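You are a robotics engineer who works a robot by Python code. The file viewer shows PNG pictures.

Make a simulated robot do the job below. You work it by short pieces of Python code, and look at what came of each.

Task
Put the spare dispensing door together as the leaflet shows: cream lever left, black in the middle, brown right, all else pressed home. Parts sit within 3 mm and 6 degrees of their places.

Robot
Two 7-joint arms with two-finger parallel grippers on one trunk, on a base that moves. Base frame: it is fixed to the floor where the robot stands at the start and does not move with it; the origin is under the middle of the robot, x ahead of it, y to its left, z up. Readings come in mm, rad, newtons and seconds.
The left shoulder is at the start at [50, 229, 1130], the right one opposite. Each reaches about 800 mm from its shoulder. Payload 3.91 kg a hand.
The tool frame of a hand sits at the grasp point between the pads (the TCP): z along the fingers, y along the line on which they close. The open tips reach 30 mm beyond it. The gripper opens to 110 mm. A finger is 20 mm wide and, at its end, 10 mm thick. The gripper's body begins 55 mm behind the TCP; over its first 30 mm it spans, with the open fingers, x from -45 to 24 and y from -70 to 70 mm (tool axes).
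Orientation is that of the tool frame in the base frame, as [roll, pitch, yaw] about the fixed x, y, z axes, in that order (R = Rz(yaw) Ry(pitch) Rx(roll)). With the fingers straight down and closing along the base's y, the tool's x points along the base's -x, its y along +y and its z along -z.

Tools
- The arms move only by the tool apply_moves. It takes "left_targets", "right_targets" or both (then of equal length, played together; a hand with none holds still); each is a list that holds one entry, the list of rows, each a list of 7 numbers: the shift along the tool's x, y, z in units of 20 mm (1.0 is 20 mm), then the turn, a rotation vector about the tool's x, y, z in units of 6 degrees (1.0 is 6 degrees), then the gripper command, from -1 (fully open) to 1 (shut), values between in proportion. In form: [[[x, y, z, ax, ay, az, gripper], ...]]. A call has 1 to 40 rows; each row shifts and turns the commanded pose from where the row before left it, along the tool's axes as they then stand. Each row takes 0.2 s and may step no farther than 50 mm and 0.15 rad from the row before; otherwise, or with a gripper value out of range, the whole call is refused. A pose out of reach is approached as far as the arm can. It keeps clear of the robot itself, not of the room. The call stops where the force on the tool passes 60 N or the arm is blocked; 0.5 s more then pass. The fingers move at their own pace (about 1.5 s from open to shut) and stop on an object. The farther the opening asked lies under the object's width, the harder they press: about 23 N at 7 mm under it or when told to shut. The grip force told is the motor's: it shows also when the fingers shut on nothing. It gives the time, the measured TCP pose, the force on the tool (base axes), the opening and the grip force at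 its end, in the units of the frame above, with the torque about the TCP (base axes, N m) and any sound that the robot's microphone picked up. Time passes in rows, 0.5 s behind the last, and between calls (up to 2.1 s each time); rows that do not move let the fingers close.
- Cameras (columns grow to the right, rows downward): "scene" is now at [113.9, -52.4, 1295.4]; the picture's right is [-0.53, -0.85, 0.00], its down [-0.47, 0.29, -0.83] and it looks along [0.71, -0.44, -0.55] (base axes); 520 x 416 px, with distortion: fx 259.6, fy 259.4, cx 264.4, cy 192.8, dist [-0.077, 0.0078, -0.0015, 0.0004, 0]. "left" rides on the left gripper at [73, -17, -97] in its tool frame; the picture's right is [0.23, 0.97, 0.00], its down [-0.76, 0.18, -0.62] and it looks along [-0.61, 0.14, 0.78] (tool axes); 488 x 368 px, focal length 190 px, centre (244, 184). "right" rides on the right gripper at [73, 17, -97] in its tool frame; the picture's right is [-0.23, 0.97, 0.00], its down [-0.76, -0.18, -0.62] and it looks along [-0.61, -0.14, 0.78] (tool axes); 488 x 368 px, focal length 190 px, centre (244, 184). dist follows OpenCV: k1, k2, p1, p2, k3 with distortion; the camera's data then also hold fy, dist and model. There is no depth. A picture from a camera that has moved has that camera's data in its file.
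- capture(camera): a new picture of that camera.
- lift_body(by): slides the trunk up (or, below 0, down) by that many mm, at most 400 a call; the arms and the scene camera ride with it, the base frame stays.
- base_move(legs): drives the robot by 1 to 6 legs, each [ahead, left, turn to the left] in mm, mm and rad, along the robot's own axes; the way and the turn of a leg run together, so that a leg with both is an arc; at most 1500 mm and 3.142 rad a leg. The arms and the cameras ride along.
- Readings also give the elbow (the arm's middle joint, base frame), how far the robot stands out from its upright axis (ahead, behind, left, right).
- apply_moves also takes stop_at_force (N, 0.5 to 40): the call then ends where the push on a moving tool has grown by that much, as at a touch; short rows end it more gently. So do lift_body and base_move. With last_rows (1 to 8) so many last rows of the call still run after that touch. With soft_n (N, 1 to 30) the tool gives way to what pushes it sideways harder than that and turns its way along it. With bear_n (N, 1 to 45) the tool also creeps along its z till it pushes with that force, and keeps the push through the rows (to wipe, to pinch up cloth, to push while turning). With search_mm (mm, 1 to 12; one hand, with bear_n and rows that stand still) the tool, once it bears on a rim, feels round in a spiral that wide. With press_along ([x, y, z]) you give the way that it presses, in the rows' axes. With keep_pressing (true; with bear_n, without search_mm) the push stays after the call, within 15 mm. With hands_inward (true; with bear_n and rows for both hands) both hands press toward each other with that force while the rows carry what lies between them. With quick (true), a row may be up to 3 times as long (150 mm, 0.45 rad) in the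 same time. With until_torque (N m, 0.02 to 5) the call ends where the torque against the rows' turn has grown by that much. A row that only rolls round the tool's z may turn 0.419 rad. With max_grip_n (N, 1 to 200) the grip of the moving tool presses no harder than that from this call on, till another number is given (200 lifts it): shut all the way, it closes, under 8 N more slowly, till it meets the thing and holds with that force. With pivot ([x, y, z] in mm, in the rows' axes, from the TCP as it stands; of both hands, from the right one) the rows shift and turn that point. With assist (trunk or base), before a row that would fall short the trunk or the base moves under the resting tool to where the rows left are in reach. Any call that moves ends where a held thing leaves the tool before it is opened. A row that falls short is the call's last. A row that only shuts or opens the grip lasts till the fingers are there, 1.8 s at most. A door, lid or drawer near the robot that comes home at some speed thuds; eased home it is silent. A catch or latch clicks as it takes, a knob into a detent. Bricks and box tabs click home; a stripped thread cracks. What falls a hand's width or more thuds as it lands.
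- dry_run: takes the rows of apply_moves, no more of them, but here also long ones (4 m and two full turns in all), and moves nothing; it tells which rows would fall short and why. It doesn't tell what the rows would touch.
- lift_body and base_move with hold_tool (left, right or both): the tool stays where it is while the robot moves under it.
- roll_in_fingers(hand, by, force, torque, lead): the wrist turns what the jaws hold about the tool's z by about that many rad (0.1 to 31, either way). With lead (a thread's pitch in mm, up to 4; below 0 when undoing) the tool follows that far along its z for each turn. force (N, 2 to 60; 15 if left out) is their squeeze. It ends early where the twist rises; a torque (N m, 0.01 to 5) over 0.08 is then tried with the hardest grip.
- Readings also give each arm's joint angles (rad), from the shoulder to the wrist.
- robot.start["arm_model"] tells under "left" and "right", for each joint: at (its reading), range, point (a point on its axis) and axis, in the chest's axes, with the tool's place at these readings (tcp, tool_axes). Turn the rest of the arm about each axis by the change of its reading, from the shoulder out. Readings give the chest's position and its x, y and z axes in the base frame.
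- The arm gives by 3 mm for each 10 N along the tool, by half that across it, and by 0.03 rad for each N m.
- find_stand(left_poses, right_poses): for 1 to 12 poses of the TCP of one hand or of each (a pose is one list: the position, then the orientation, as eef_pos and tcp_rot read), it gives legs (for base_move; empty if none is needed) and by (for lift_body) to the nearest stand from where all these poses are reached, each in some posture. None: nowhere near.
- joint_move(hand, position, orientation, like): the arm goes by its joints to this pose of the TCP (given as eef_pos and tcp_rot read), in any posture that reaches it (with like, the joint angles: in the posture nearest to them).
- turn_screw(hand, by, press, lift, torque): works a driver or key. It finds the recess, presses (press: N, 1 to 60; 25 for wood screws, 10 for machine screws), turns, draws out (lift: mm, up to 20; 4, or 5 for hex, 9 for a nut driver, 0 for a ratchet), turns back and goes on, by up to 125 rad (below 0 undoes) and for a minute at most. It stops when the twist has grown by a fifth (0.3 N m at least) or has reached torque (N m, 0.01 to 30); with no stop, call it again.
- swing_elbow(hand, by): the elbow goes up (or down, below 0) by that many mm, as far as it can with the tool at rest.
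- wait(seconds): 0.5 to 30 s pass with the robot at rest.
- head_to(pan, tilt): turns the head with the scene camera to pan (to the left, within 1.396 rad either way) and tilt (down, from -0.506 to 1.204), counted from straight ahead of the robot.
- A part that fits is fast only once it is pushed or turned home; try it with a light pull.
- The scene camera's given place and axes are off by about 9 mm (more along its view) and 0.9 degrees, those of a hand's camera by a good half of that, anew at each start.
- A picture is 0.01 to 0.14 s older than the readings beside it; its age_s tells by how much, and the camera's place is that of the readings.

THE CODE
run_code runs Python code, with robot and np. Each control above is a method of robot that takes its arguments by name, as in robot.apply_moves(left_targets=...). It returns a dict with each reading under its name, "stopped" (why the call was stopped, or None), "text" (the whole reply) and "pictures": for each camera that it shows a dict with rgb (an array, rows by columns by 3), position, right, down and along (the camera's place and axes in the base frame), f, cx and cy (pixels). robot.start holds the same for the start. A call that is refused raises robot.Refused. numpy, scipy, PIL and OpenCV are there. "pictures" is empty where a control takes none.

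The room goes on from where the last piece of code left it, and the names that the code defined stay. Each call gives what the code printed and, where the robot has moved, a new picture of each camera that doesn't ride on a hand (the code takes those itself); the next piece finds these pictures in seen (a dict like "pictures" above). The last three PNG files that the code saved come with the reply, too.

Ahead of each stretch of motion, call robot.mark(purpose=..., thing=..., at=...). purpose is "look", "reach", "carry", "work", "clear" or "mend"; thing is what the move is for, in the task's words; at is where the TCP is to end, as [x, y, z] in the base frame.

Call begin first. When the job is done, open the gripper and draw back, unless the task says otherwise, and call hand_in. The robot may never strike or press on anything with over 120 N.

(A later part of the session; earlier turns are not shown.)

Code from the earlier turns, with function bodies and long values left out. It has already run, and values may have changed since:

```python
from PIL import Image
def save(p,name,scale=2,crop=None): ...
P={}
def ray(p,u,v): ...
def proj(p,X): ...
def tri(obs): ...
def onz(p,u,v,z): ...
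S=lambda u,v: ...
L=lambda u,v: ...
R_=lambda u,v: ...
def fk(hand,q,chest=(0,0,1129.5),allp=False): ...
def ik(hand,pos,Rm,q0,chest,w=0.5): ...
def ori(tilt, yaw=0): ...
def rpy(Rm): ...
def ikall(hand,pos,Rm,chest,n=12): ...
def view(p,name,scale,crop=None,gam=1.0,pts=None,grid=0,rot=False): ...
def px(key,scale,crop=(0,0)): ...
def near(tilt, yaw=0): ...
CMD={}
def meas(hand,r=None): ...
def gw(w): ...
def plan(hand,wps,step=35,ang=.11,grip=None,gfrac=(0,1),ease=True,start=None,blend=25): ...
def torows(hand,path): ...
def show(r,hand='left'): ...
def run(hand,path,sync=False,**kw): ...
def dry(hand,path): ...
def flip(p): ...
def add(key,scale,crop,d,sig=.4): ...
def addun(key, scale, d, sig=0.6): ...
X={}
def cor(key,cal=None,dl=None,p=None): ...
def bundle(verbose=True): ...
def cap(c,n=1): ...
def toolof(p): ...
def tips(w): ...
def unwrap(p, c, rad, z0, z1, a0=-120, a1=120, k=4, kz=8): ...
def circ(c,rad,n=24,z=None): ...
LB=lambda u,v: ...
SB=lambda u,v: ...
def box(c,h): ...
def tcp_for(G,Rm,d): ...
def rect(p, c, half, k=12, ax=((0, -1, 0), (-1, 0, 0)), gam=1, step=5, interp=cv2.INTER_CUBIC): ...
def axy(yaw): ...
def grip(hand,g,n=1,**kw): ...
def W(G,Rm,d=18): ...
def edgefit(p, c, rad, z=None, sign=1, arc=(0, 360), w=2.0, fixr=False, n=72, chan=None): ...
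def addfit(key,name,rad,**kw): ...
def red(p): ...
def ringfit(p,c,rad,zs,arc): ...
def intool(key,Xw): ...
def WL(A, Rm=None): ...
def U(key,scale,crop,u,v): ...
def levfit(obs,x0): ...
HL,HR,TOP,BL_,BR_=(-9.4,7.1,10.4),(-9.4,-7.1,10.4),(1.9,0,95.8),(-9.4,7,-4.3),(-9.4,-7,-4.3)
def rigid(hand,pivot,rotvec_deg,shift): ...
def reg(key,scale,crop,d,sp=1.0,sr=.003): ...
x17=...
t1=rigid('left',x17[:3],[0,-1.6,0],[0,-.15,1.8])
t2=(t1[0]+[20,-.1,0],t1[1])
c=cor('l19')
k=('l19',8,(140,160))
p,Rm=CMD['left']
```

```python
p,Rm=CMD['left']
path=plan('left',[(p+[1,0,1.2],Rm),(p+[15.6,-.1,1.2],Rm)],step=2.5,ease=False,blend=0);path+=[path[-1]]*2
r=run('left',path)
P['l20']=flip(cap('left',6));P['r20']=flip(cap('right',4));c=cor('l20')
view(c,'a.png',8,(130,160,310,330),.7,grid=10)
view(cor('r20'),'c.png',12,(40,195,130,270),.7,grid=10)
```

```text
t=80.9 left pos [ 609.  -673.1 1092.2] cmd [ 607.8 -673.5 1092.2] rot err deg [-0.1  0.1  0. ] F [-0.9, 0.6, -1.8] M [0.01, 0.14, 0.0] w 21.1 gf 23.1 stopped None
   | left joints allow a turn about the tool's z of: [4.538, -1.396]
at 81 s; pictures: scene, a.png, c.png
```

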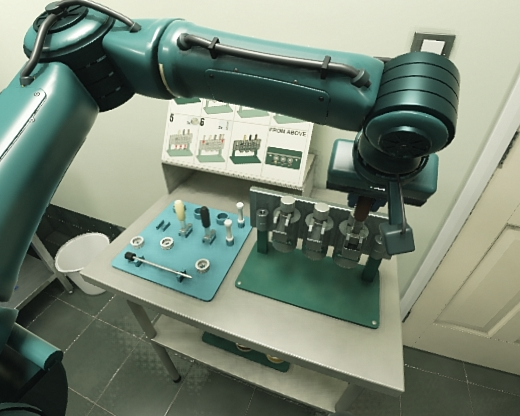

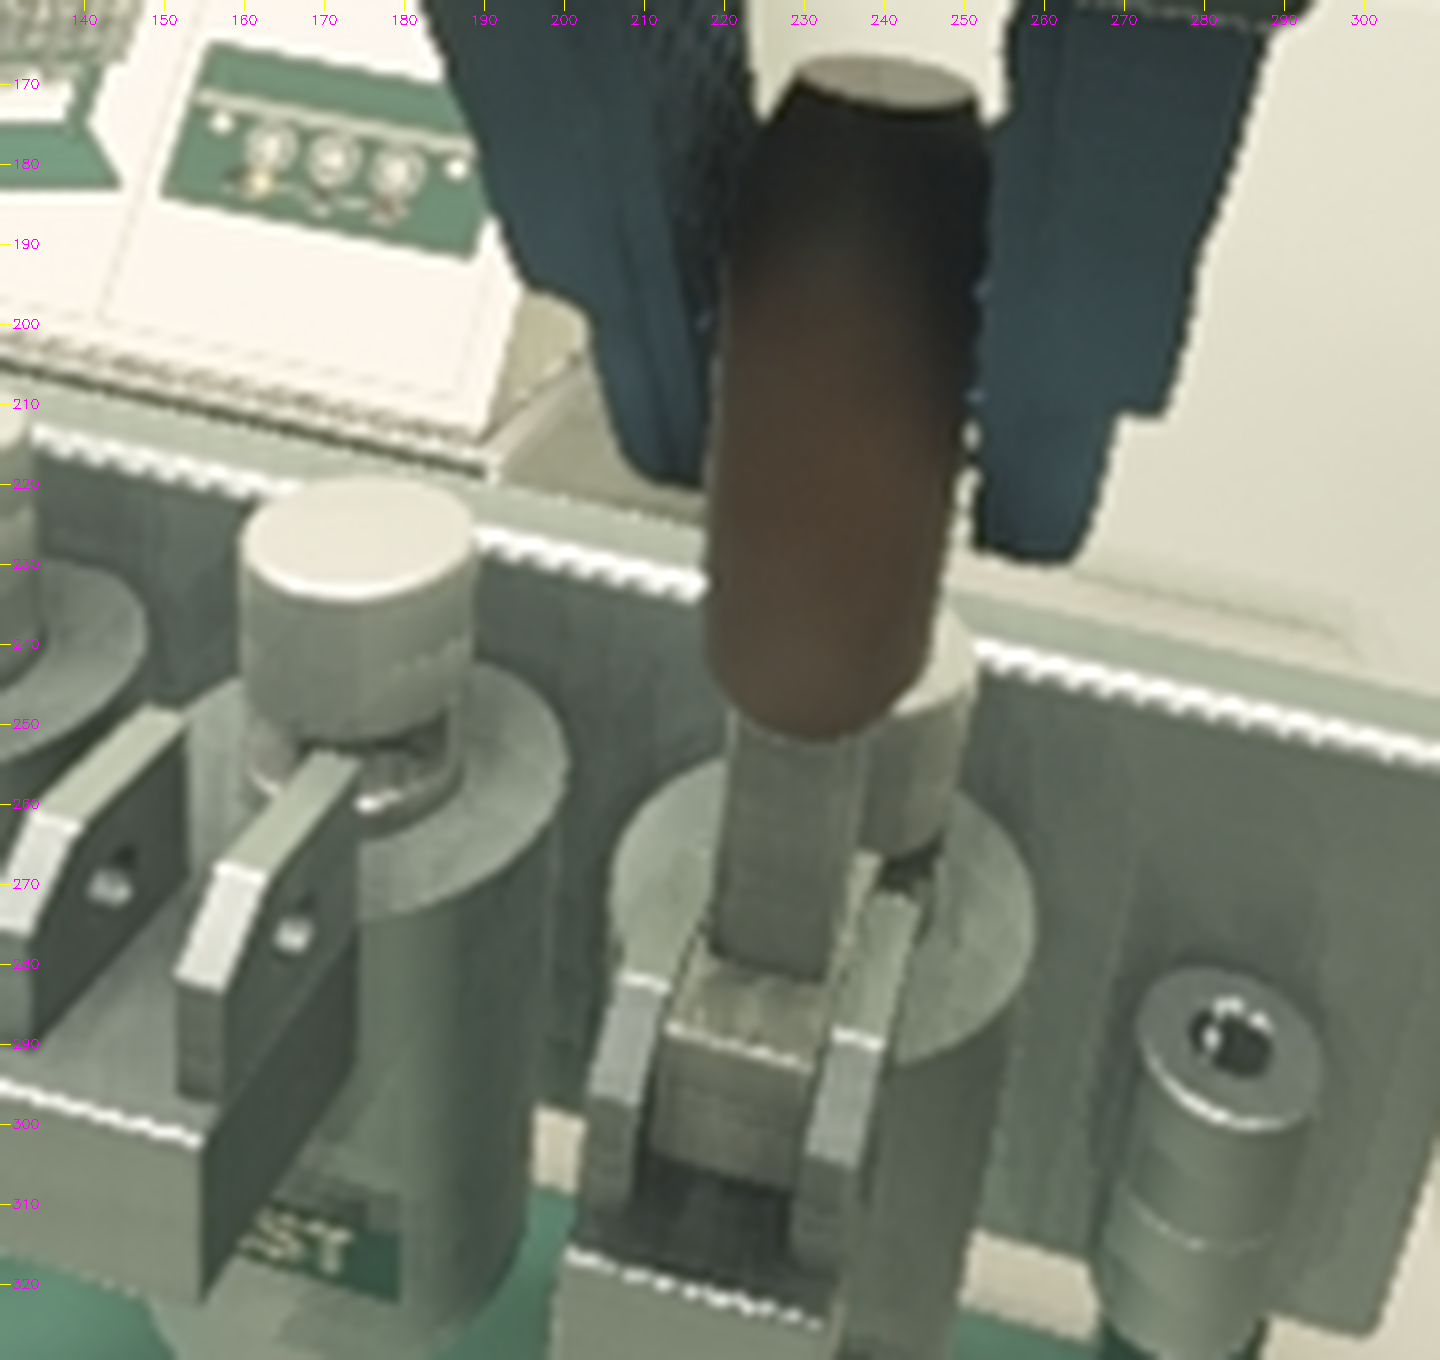

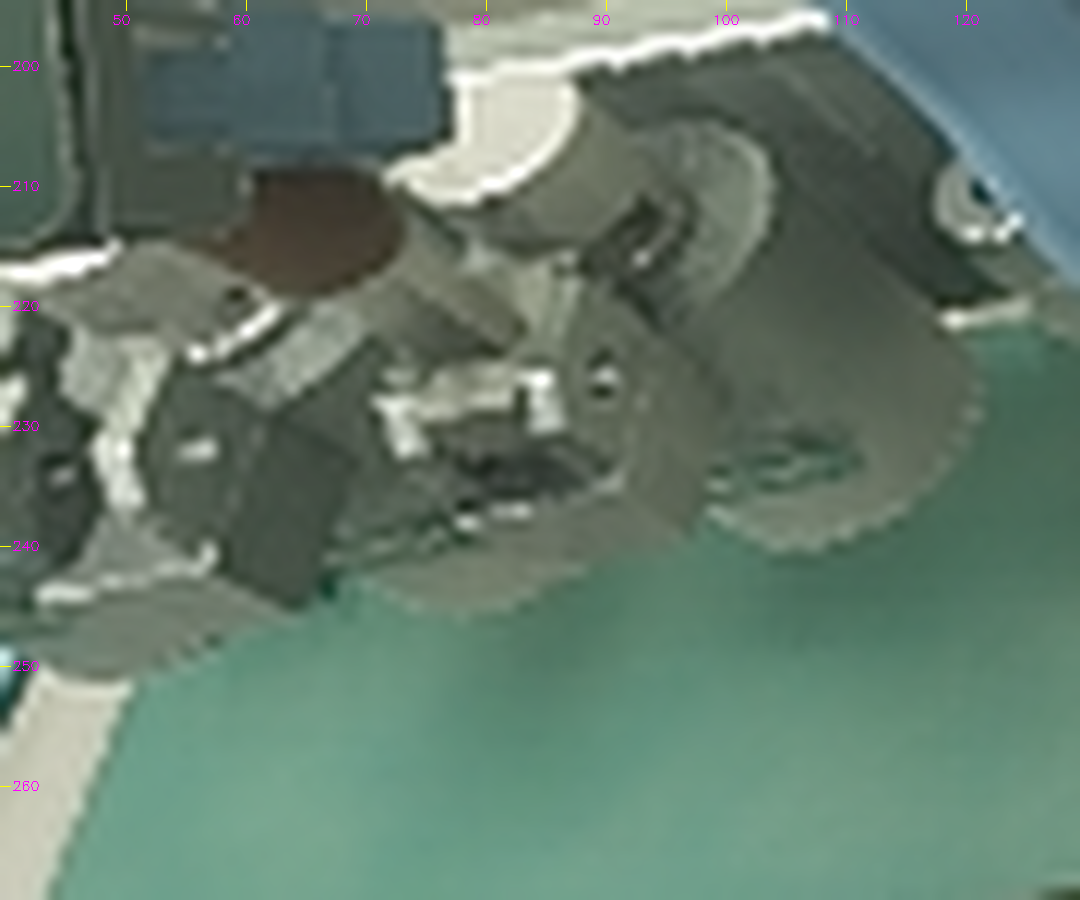

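```python
reg('l20',8,(130,160),dict(fMr=(203,1140),hR=(1232,1044),eM1=(114,876),eM2=(296,923),tM=(357,538),fRl=(566,1251),fRr=(838,1328)))
k=('l20',8,(130,160))
x20=levfit([(U(*k,662,1025),HL),(U(*k,812,1067),HR),(U(*k,886,82),TOP),(U(*k,648,1150),BL_),(U(*k,796,1195),BR_)],[610,-673,1008,0])
print(onz(*U(*k,662,1025),1018.0),onz(*U(*k,812,1067),1018.0),X['eM1'],X['eM2'],X['eL2'])
Image.fromarray(rect(cor('l20'),[610,-672.6,1018.0],(22,25),16,axy(-.3),.7)).save('a.png')
```

```text
l20 reg [ 0.8  1.1 -0.8] [-0.07 -0.13 -0.17] res [-0.3 -0.2  0.5 -0.6  0.2  0.7 -0.1  0.9  1.3 -0.7 -0.1 -0.  -1.1 -0.3]
lever hole [ 610.7 -672.1 1007.5   -0.5] res [-0.4  0.2  0.3  0.2  0.3  0.  -0.1 -0.  -0.2 -0.4]
[ 601.321 -665.197 1018.   ] [ 601.155 -678.947 1018.   ] [ 610.499 -604.798 1007.32 ] [ 610.46  -624.671 1007.256] [ 610.245 -564.997 1008.193]
at 81 s; pictures: a.png
```

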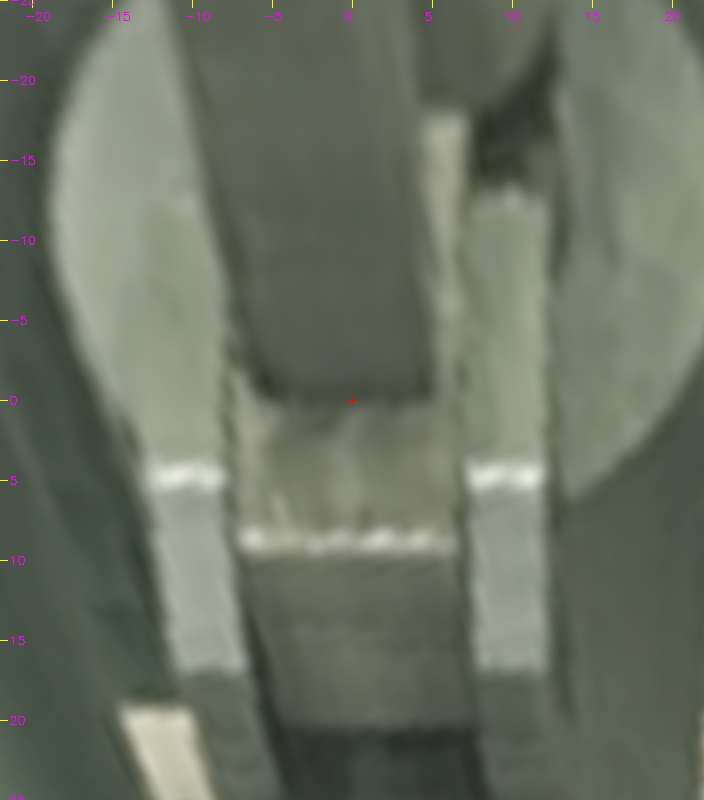

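```python
p,Rm=CMD['left']
robot.mark(purpose='clear',thing='brown lever',at=(p+[-25,0,60]).tolist())
r=run('left',[(p+[-.4,0,-.2],Rm,1.),(p+[-.4,0,-.2],Rm,gw(42))])
Rl=near(57,0)
A=np.array([678.5,-351.4,915])
robot.mark(purpose='reach',thing='black lever',at=WL(A)[0].tolist())
path=plan('left',[(p+[-25,0,62],Rm),WL([600,-560,1140]),WL([655,-380,1040]),WL(A+[-8,0,60]),WL(A)],step=34,blend=16)
r=run('left',path);print(r['left_joint angles'])
P['l21']=flip(cap('left',6));c=cor('l21');print(toolof(P['l21'])[0])
view(c,'a.png',6,(130,140,350,330),.7,pts=proj(c,np.vstack([circ(X['black'],7),X['heelKl'],X['heelKr']])),grid=10)
P['s21']=cap('scene',4);view(cor('s21'),'b.png',8,(245,165,415,285),.7)
```

```text
t=81.8 left pos [ 608.5 -671.8 1092.8] cmd [ 607.4 -673.5 1092. ] rot err deg [-0.1  0.1  0. ] F [0.6, 0.6, 0.2] M [0.02, 0.04, -0.01] w 42.2 gf 0.0 stopped None
   | left joints allow a turn about the tool's z of: [4.538, -1.396]
t=85.8 left pos [ 677.2 -350.8  917.6] cmd [ 676.3 -351.4  918.4] rot err deg [-0.  -0.2  0.1] F [0.4, 0.5, 0.7] M [0.01, 0.01, 0.04] w 42.2 gf 0.1 stopped None
   | left joints allow a turn about the tool's z of: [4.189, -2.094]
[1.637, 1.157, -1.841, 1.972, 1.021, -1.007, 1.009]
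[ 676.547 -349.791  920.392]
at 86 s; pictures: scene, a.png, b.png
```

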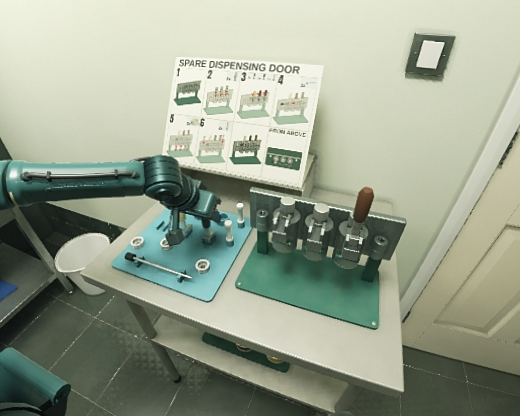

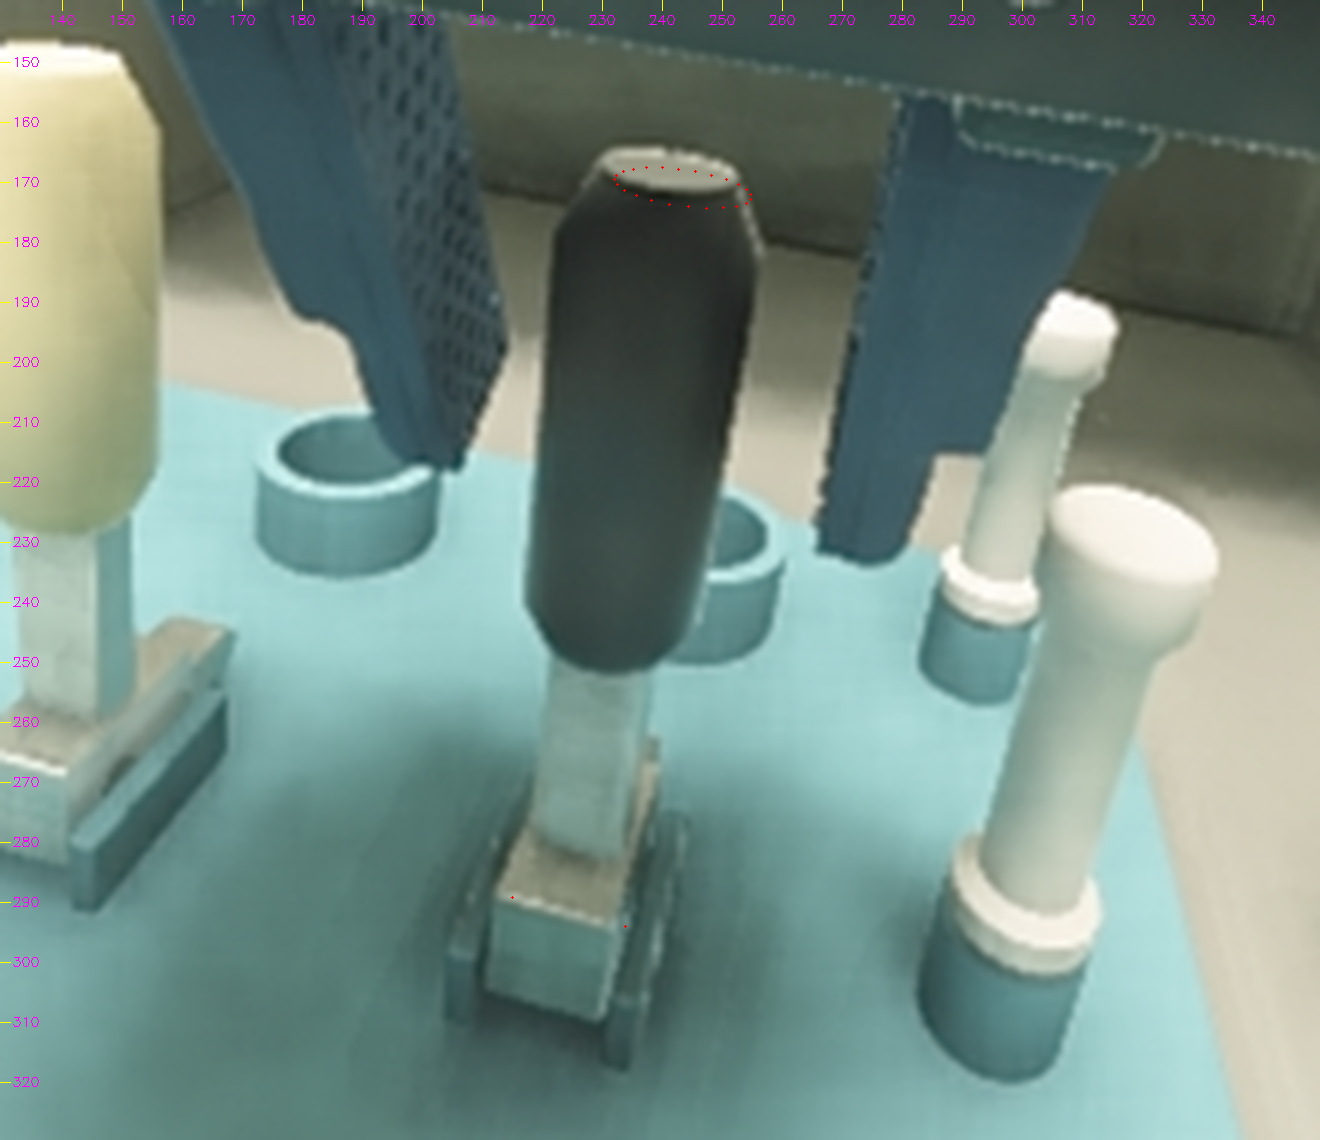

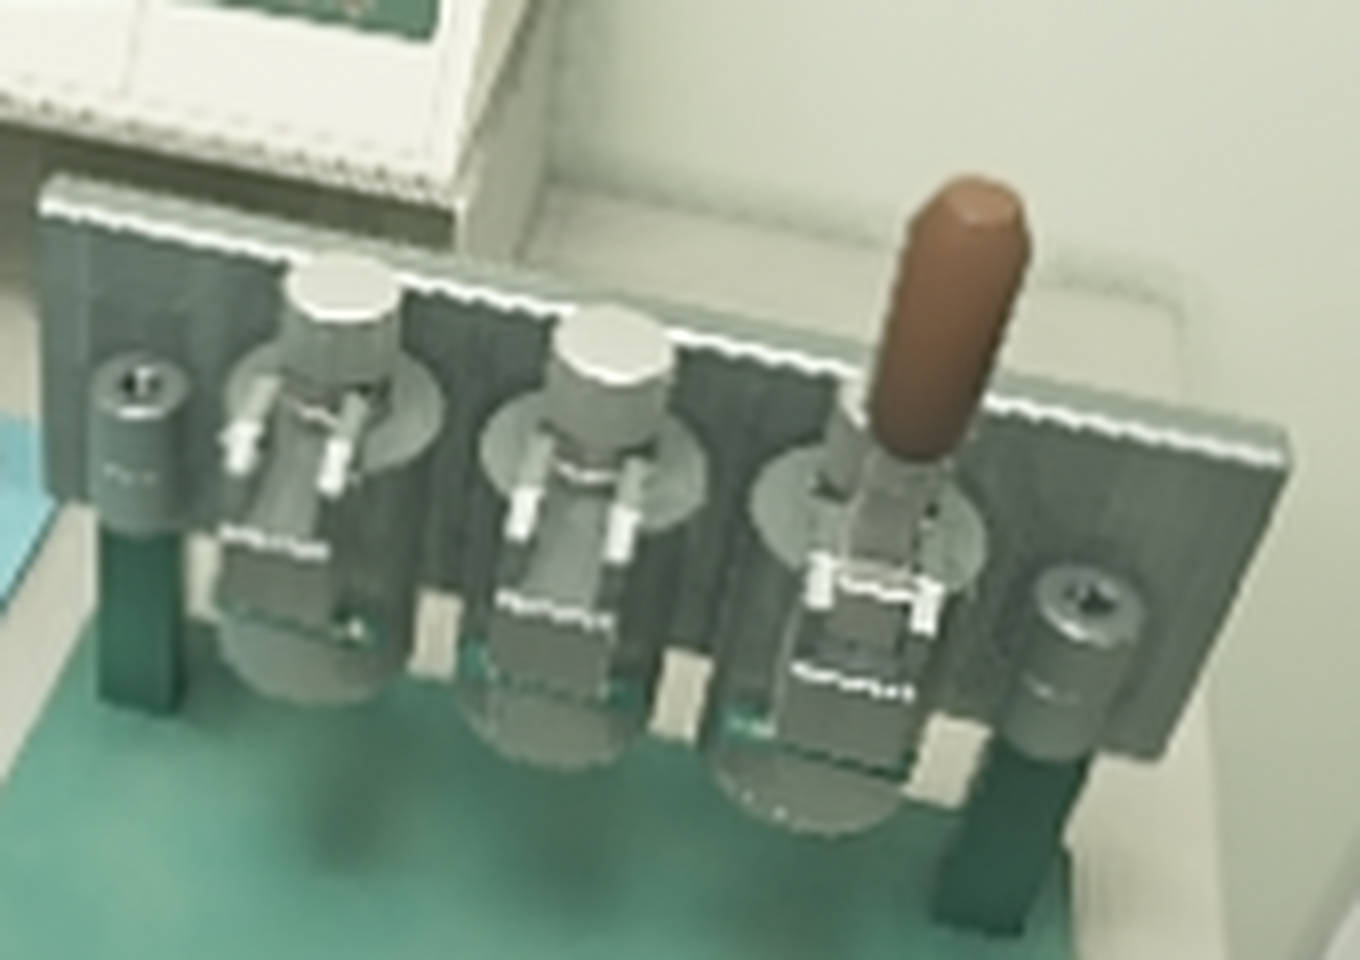

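```python
r=grip('left',1.)
p0=CMD['left'][0].copy()
Rd=near(57,-.3);Td=np.array([572.5,-613.5,1092.5])
robot.mark(purpose='carry',thing='black lever',at=Td.tolist())
if 18<r['left_gripper_width']<26:
    path=plan('left',[(p0+[0,0,45],Rl),(p0+[-50,-5,110],Rl),(np.array([555,-450,1090]),Rd),(np.array([545,-585,1093]),Rd),(Td+[-24,0,0],Rd)],step=30,blend=16)
    path+=plan('left',[(Td,Rd)],step=10,start=(Td+[-24,0,0],Rd),ease=False)
    r=run('left',path)
    P['l22']=flip(cap('left',6));c=cor('l22');print(toolof(P['l22'])[0],CMD['left'][0])
    P['r22']=flip(cap('right',4))
    view(c,'a.png',7,(140,155,330,320),.7,grid=10)
    view(cor('r22'),'c.png',12,(5,200,110,275),.7,grid=10)
```

```text
t=86.6 left pos [ 677.2 -350.7  917.7] cmd [ 676.3 -351.4  918.4] rot err deg [ 0.  -0.2  0.1] F [1.1, 0.8, -0.3] M [0.02, 0.0, 0.02] w 21.4 gf 23.3 stopped None
   | left joints allow a turn about the tool's z of: [4.189, -2.094]
t=91.1 left pos [ 572.7 -613.6 1092.6] cmd [ 572.5 -613.5 1092.5] rot err deg [-0.1  0.2 -0.2] F [0.3, 0.4, -0.8] M [-0.02, -0.02, -0.01] w 21.4 gf 22.9 stopped None
   | left joints allow a turn about the tool's z of: [4.538, -1.396]
[ 573.394 -612.869 1091.688] [ 572.5 -613.5 1092.5]
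at 91 s; pictures: scene, a.png, c.png
```

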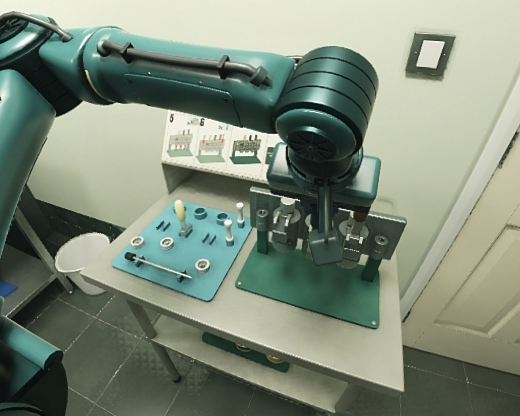

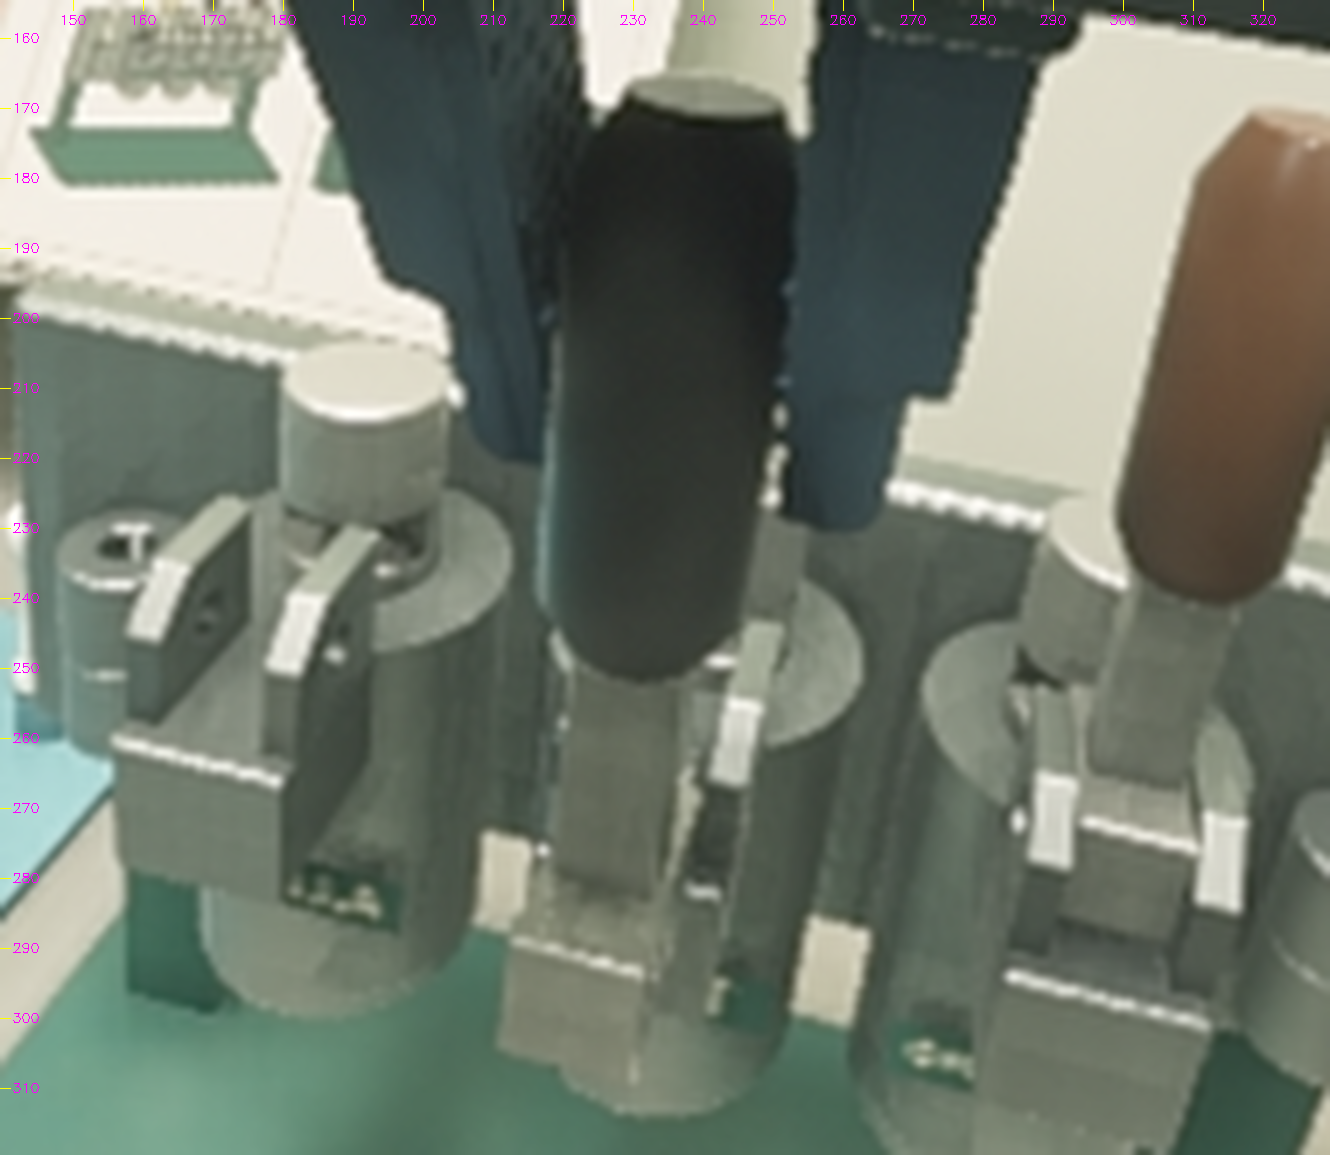

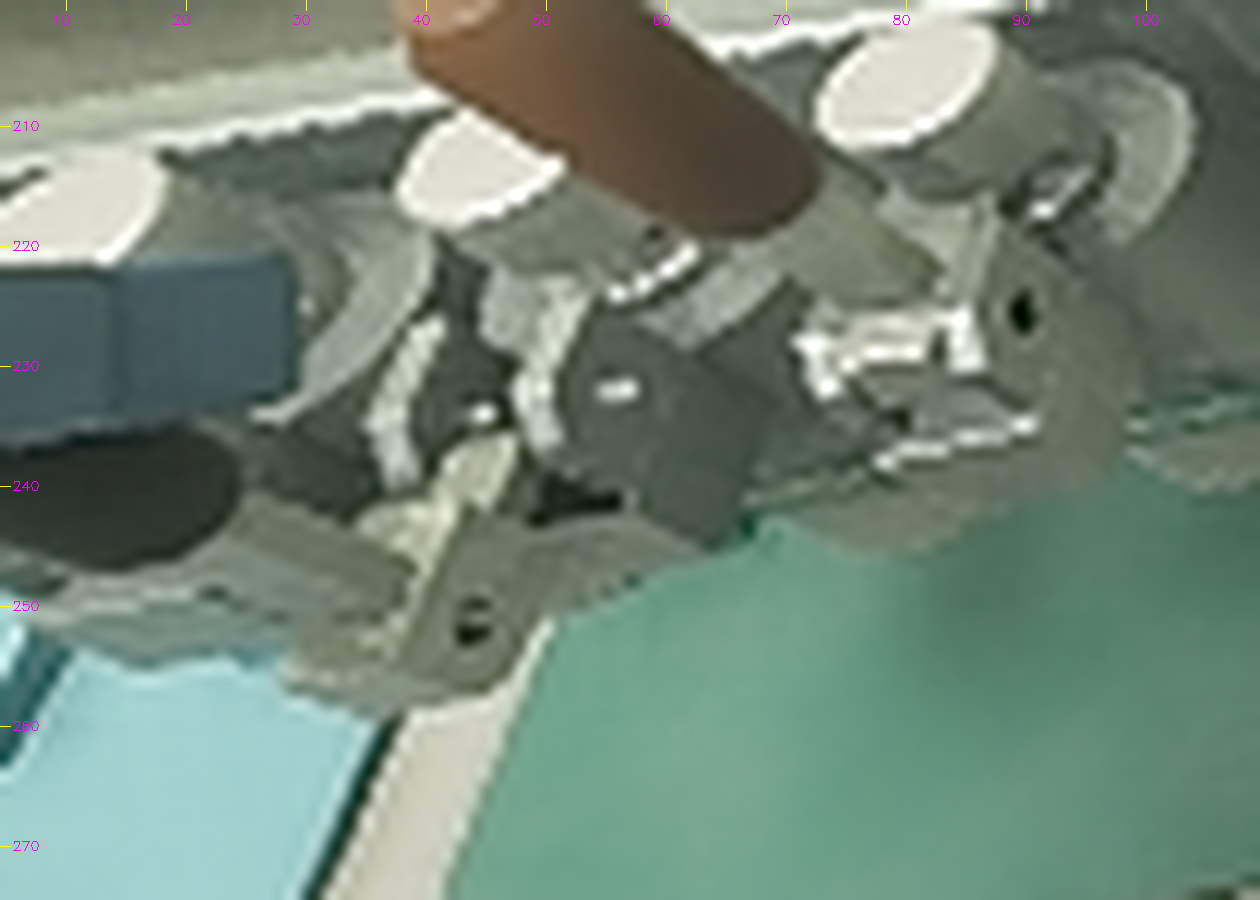

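```python
X['tL']=np.array([644.3,-553.4,1031.0])
reg('l22',7,(140,155),dict(fLl=(111,738),fLr=(286,783),fRl=(1005,972),fRr=(1212,1026),eL1=(209,615),eL2=(338,645),tL=(366,380),fMr=(723,895)))
reg('r22',12,(5,200),dict(eR2=(1022,313),tR=(906,82),eM2=(617,390)))
k=('l22',7,(140,155))
x22=levfit([(U(*k,511,937),HL),(U(*k,645,975),HR),(U(*k,707,97),TOP),(U(*k,498,1049),BL_),(U('r22',12,(5,200),474,623),(0,-7,0))],[575,-613,1010,0])
c=cor('l22')
a=rect(c,[590,-612.8,x22[2]+10.4],(20,36),12,axy(-.3),.7);b=rect(c,[590,-612.8,1018.3],(20,36),12,axy(-.3),.7);d=rect(c,[590,-672.6,1018.3],(20,36),12,axy(-.3),.7)
Image.fromarray(np.hstack([a,b,d])).save('a.png')
```

```text
l22 reg [0.1 0.  0.6] [ 0.07 -0.04 -0.06] res [ 0.3  0.3 -0.5 -0.5  0.4  0.2 -0.3 -0.3 -0.3 -0.  -0.2  0.1  0.7 -0.1  0.1  0.2]
r22 reg [-0.2 -0.1 -0.1] [ 0.02  0.07 -0.  ] res [-0.1  0.1  0.4 -0.  -0.2 -0. ]
lever hole [ 572.  -613.1 1009.3    0.5] res [-0.4  0.1  0.2 -0.   0.3  0.2 -0.  -0.4 -0.3  0.3]
at 91 s; pictures: a.png
```

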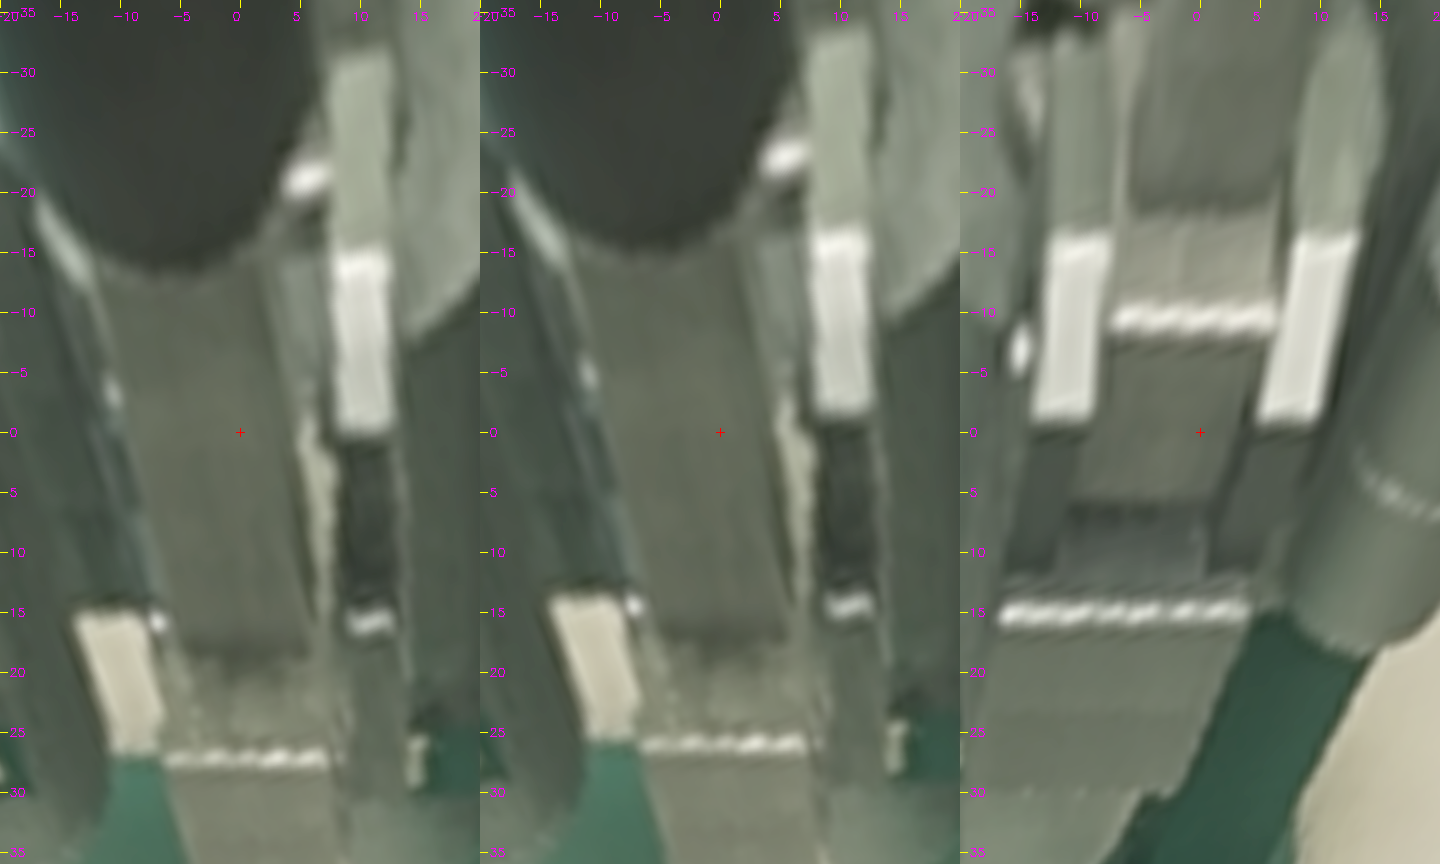

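```python
view(cor('l22'),'a.png',9,(270,155,370,320),.7,grid=10)
view(cor('r22'),'b.png',12,(20,180,110,250),.7,grid=10)
P['s22']=cap('scene',4)
```

```text
at 91 s; pictures: a.png, b.png
```

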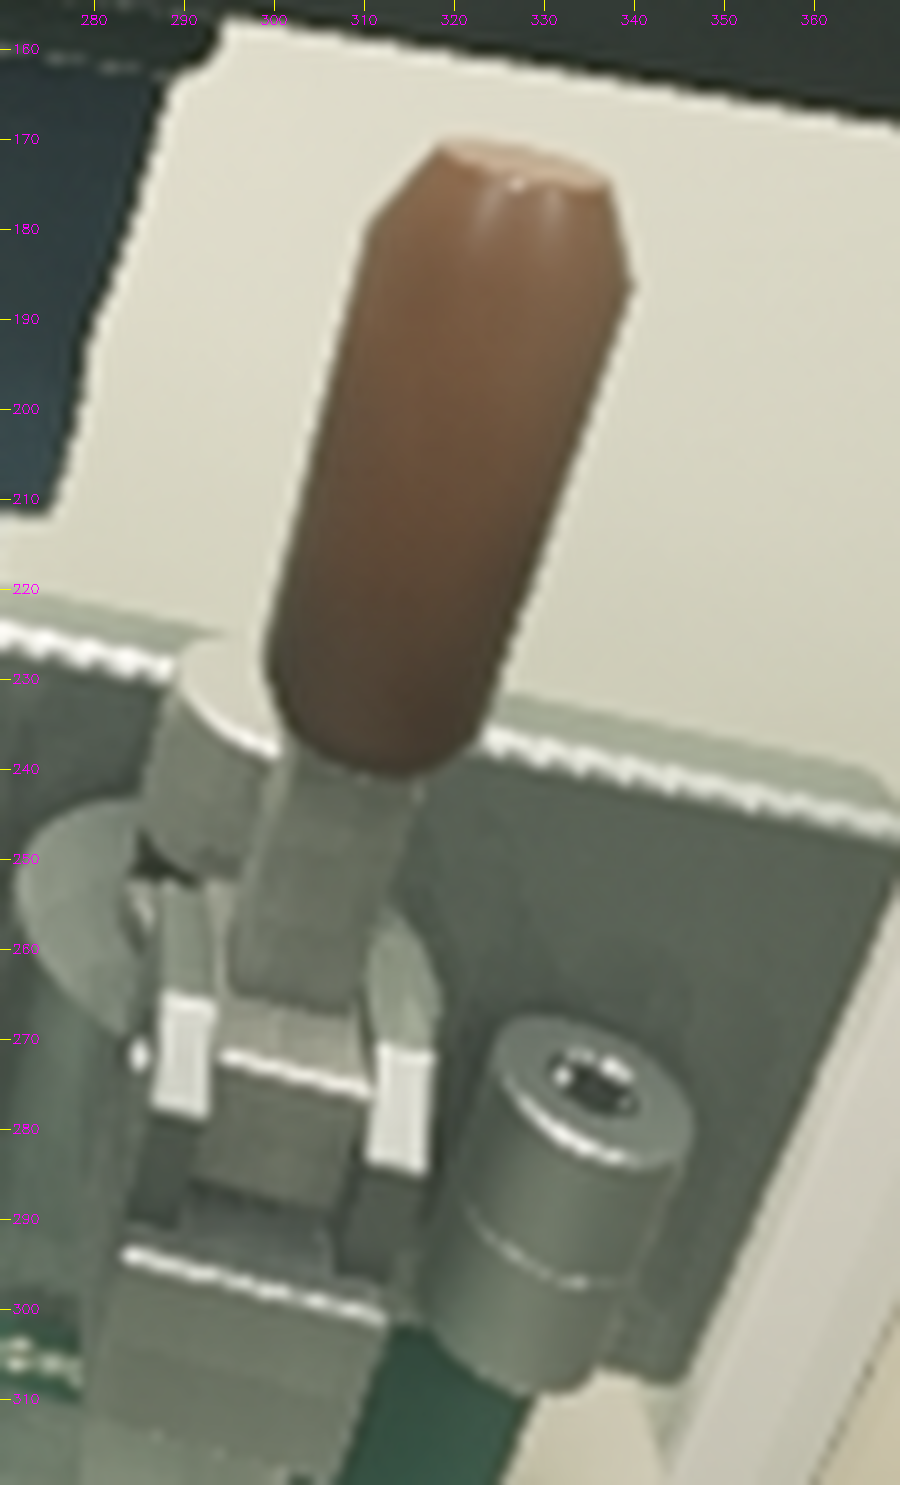

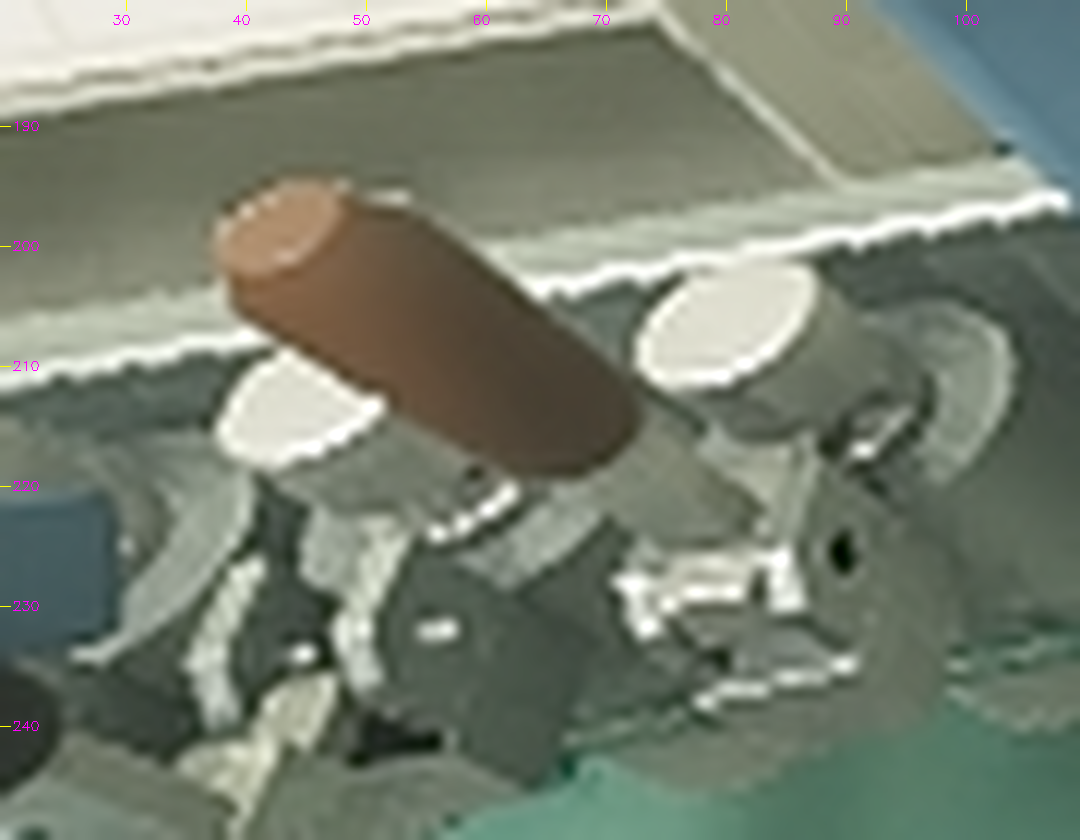

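```python
k=('l22',9,(270,155))
xb=levfit([(U(*k,219,1053),HL),(U(*k,375,1093),HR),(U(*k,523,165),TOP),(U(*k,195,1180),BL_),(U(*k,342,1209),BR_),(U('r22',12,(20,180),281,226),TOP)],[610,-673,1008,0])
print(tri([U(*k,523,165),U('r22',12,(20,180),281,226)]))
print('heel',onz(*U(*k,297,1073),1018),'ear edges',onz(*U(*k,187,1000),1018.3),onz(*U(*k,405,1050),1018.3))
k=('l20',8,(130,160));print('before: heel',onz(*U(*k,737,1046),1018),'ear edges',onz(*U(*k,644,981),1018.3),onz(*U(*k,857,1040),1018.3))
```

```text
lever hole [ 608.9 -672.6 1007.7    0.7] res [ 0.4  0.2  0.4 -0.1 -0.  -0.1 -0.5 -0.5 -0.3  0.4  0.2  0.1]
(array([ 612.098, -672.56 , 1103.562]), [0.2, 0.2])
heel [ 599.88  -672.424 1018.   ] ear edges [ 605.752 -662.502 1018.3  ] [ 605.987 -683.167 1018.3  ]
before: heel [ 601.237 -672.123 1018.   ] ear edges [ 605.043 -662.156 1018.3  ] [ 604.783 -682.154 1018.3  ]
at 91 s; pictures: none, as the robot has not moved
```

```python
p,Rm=CMD['left']
robot.mark(purpose='work',thing='black lever into the middle piston slot',at=(p+[38.5,.5,-2]).tolist())
path=plan('left',[(p+[2.5,.7,1.1],Rm),(p+[17,.65,1.1],Rm),(p+[23.5,.6,-1.7],Rm)],step=3,ease=False,blend=0);path+=[path[-1]]*2
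r=run('left',path,stop_at_force=1.8)
P['l23']=flip(cap('left',6));c=cor('l23')
view(c,'a.png',7,(130,155,350,330),.7,grid=10)
```

```text
t=92.7 left pos [ 584.  -613.6 1093.3] cmd [ 596.  -612.9 1090.8] rot err deg [-0.   0.3 -0.1] F [-0.2, 0.6, -0.8] M [0.0, 0.0, -0.02] w 21.3 gf 23.4 stopped stopped in row 6 (left hand): the force on the tool changed by as much as was asked; the commanded pose now lies on the row's line, as far along as the tool got
   | left joints allow a turn about the tool's z of: [4.538, -1.396]
   | stopped in row 6 (left hand): the force on the tool changed by as much as was asked; the commanded pose now lies on the row's line, as far along as the tool got
at 93 s; pictures: scene, a.png
```

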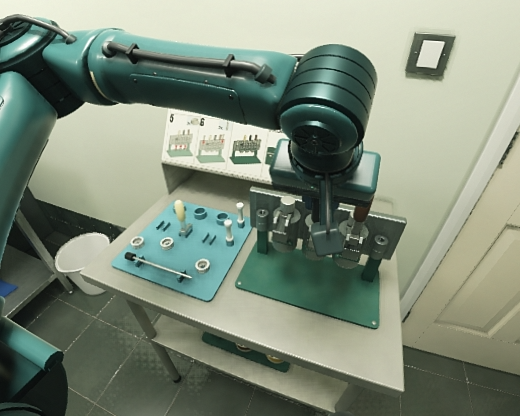

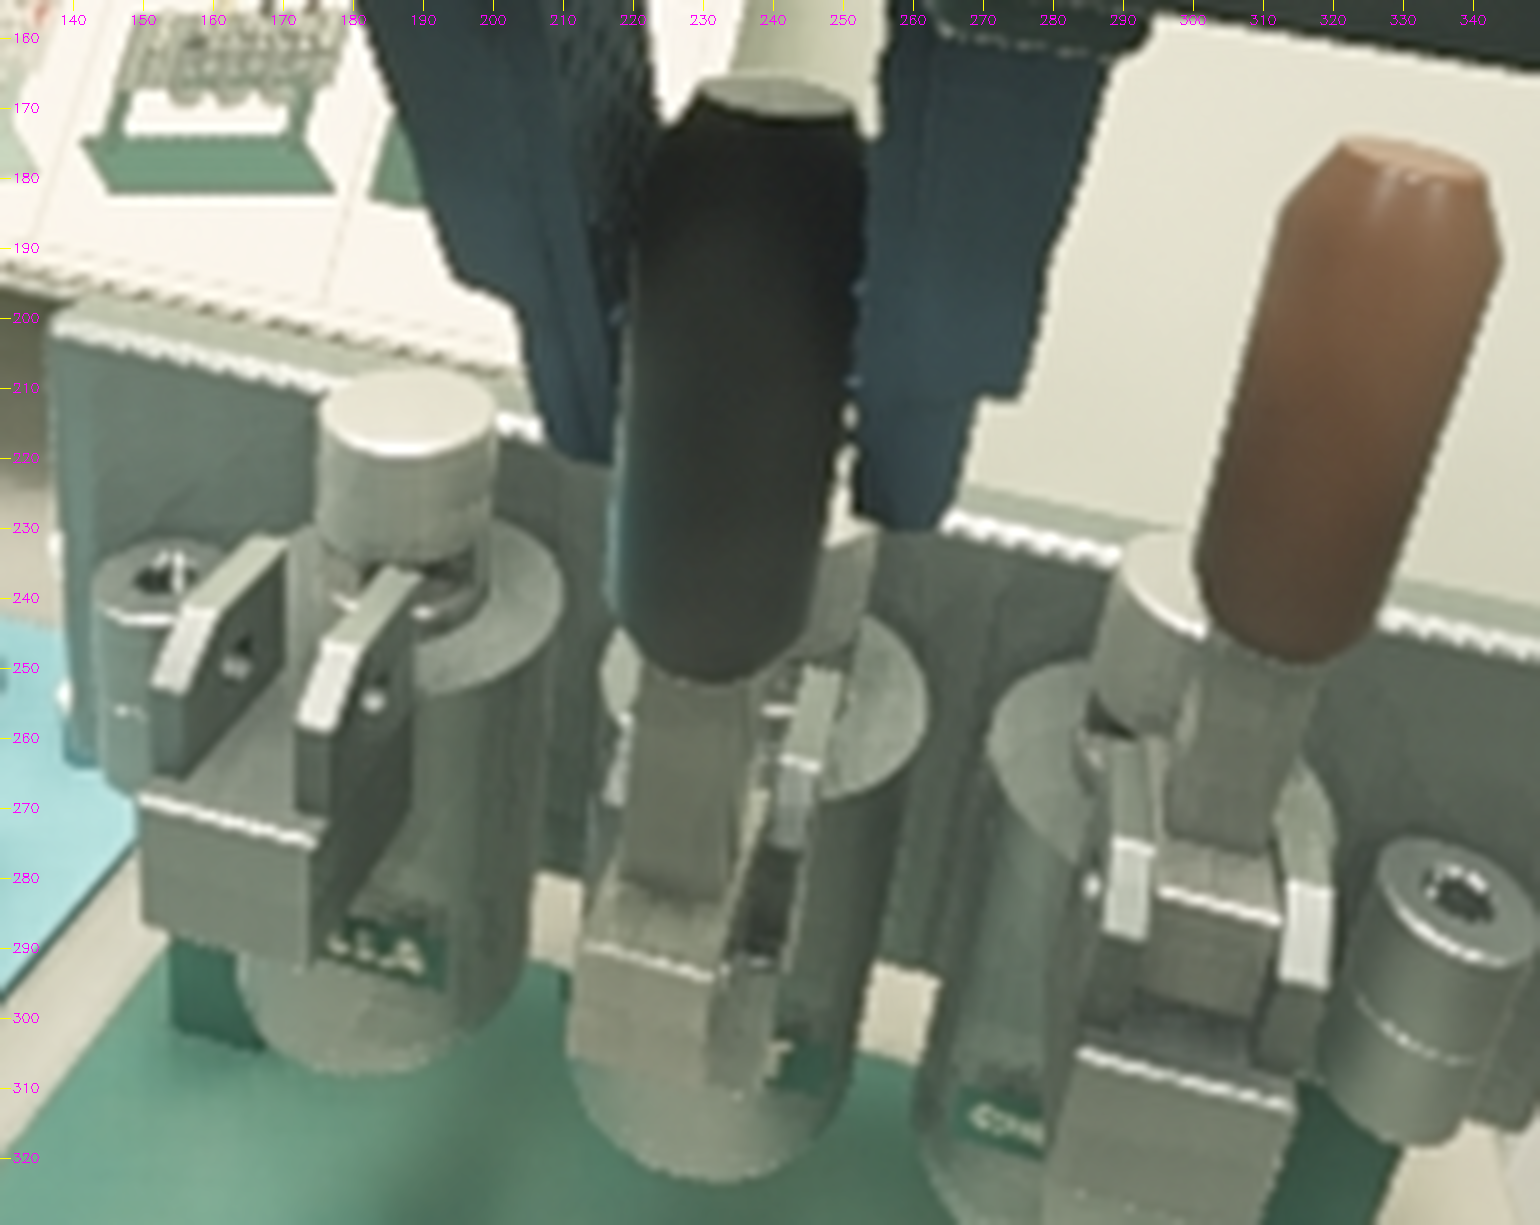

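```python
CMD['left']=(np.array([584.0,-612.83,1093.6]),Rd)
reg('l23',7,(130,155),dict(fLl=(138,795),fLr=(320,843),fRl=(1076,1051),fRr=(1298,1110),eL1=(238,655),eL2=(375,691),tL=(407,411),hR=(1458,896)))
k=('l23',7,(130,155))
x23=levfit([(U(*k,581,942),HL),(U(*k,716,981),HR),(U(*k,777,97),TOP),(U(*k,568,1052),BL_)],[583,-613,1010,0])
c=cor('l23')
a=rect(c,[590,-612.8,1020.6],(20,30),16,axy(-.3),.7);b=rect(c,[590,-612.8,1018.3],(20,30),16,axy(-.3),.7)
Image.fromarray(np.hstack([a,b])).save('a.png')
a=rect(cor('l18'),[600,-672.6,1020.6],(20,30),16,axy(-.3),.7);b=rect(cor('l19'),[600,-672.6,1018.0],(20,30),16,axy(-.3),.7)
Image.fromarray(np.hstack([a,b])).save('b.png')
```

```text
l23 reg [ 0.6  0.9 -1.5] [-0.02  0.06 -0.03] res [-0.   0.  -0.8 -0.6  0.4  0.1 -0.7 -0.3  0.1  0.8 -0.1  0.4  1.1 -0.2  0.3 -0.1]
lever hole [ 580.7 -613.3 1011.1   -1.1] res [-0.5  0.2  0.1  0.1  0.3  0.1 -0.  -0.4]
at 93 s; pictures: a.png, b.png
```

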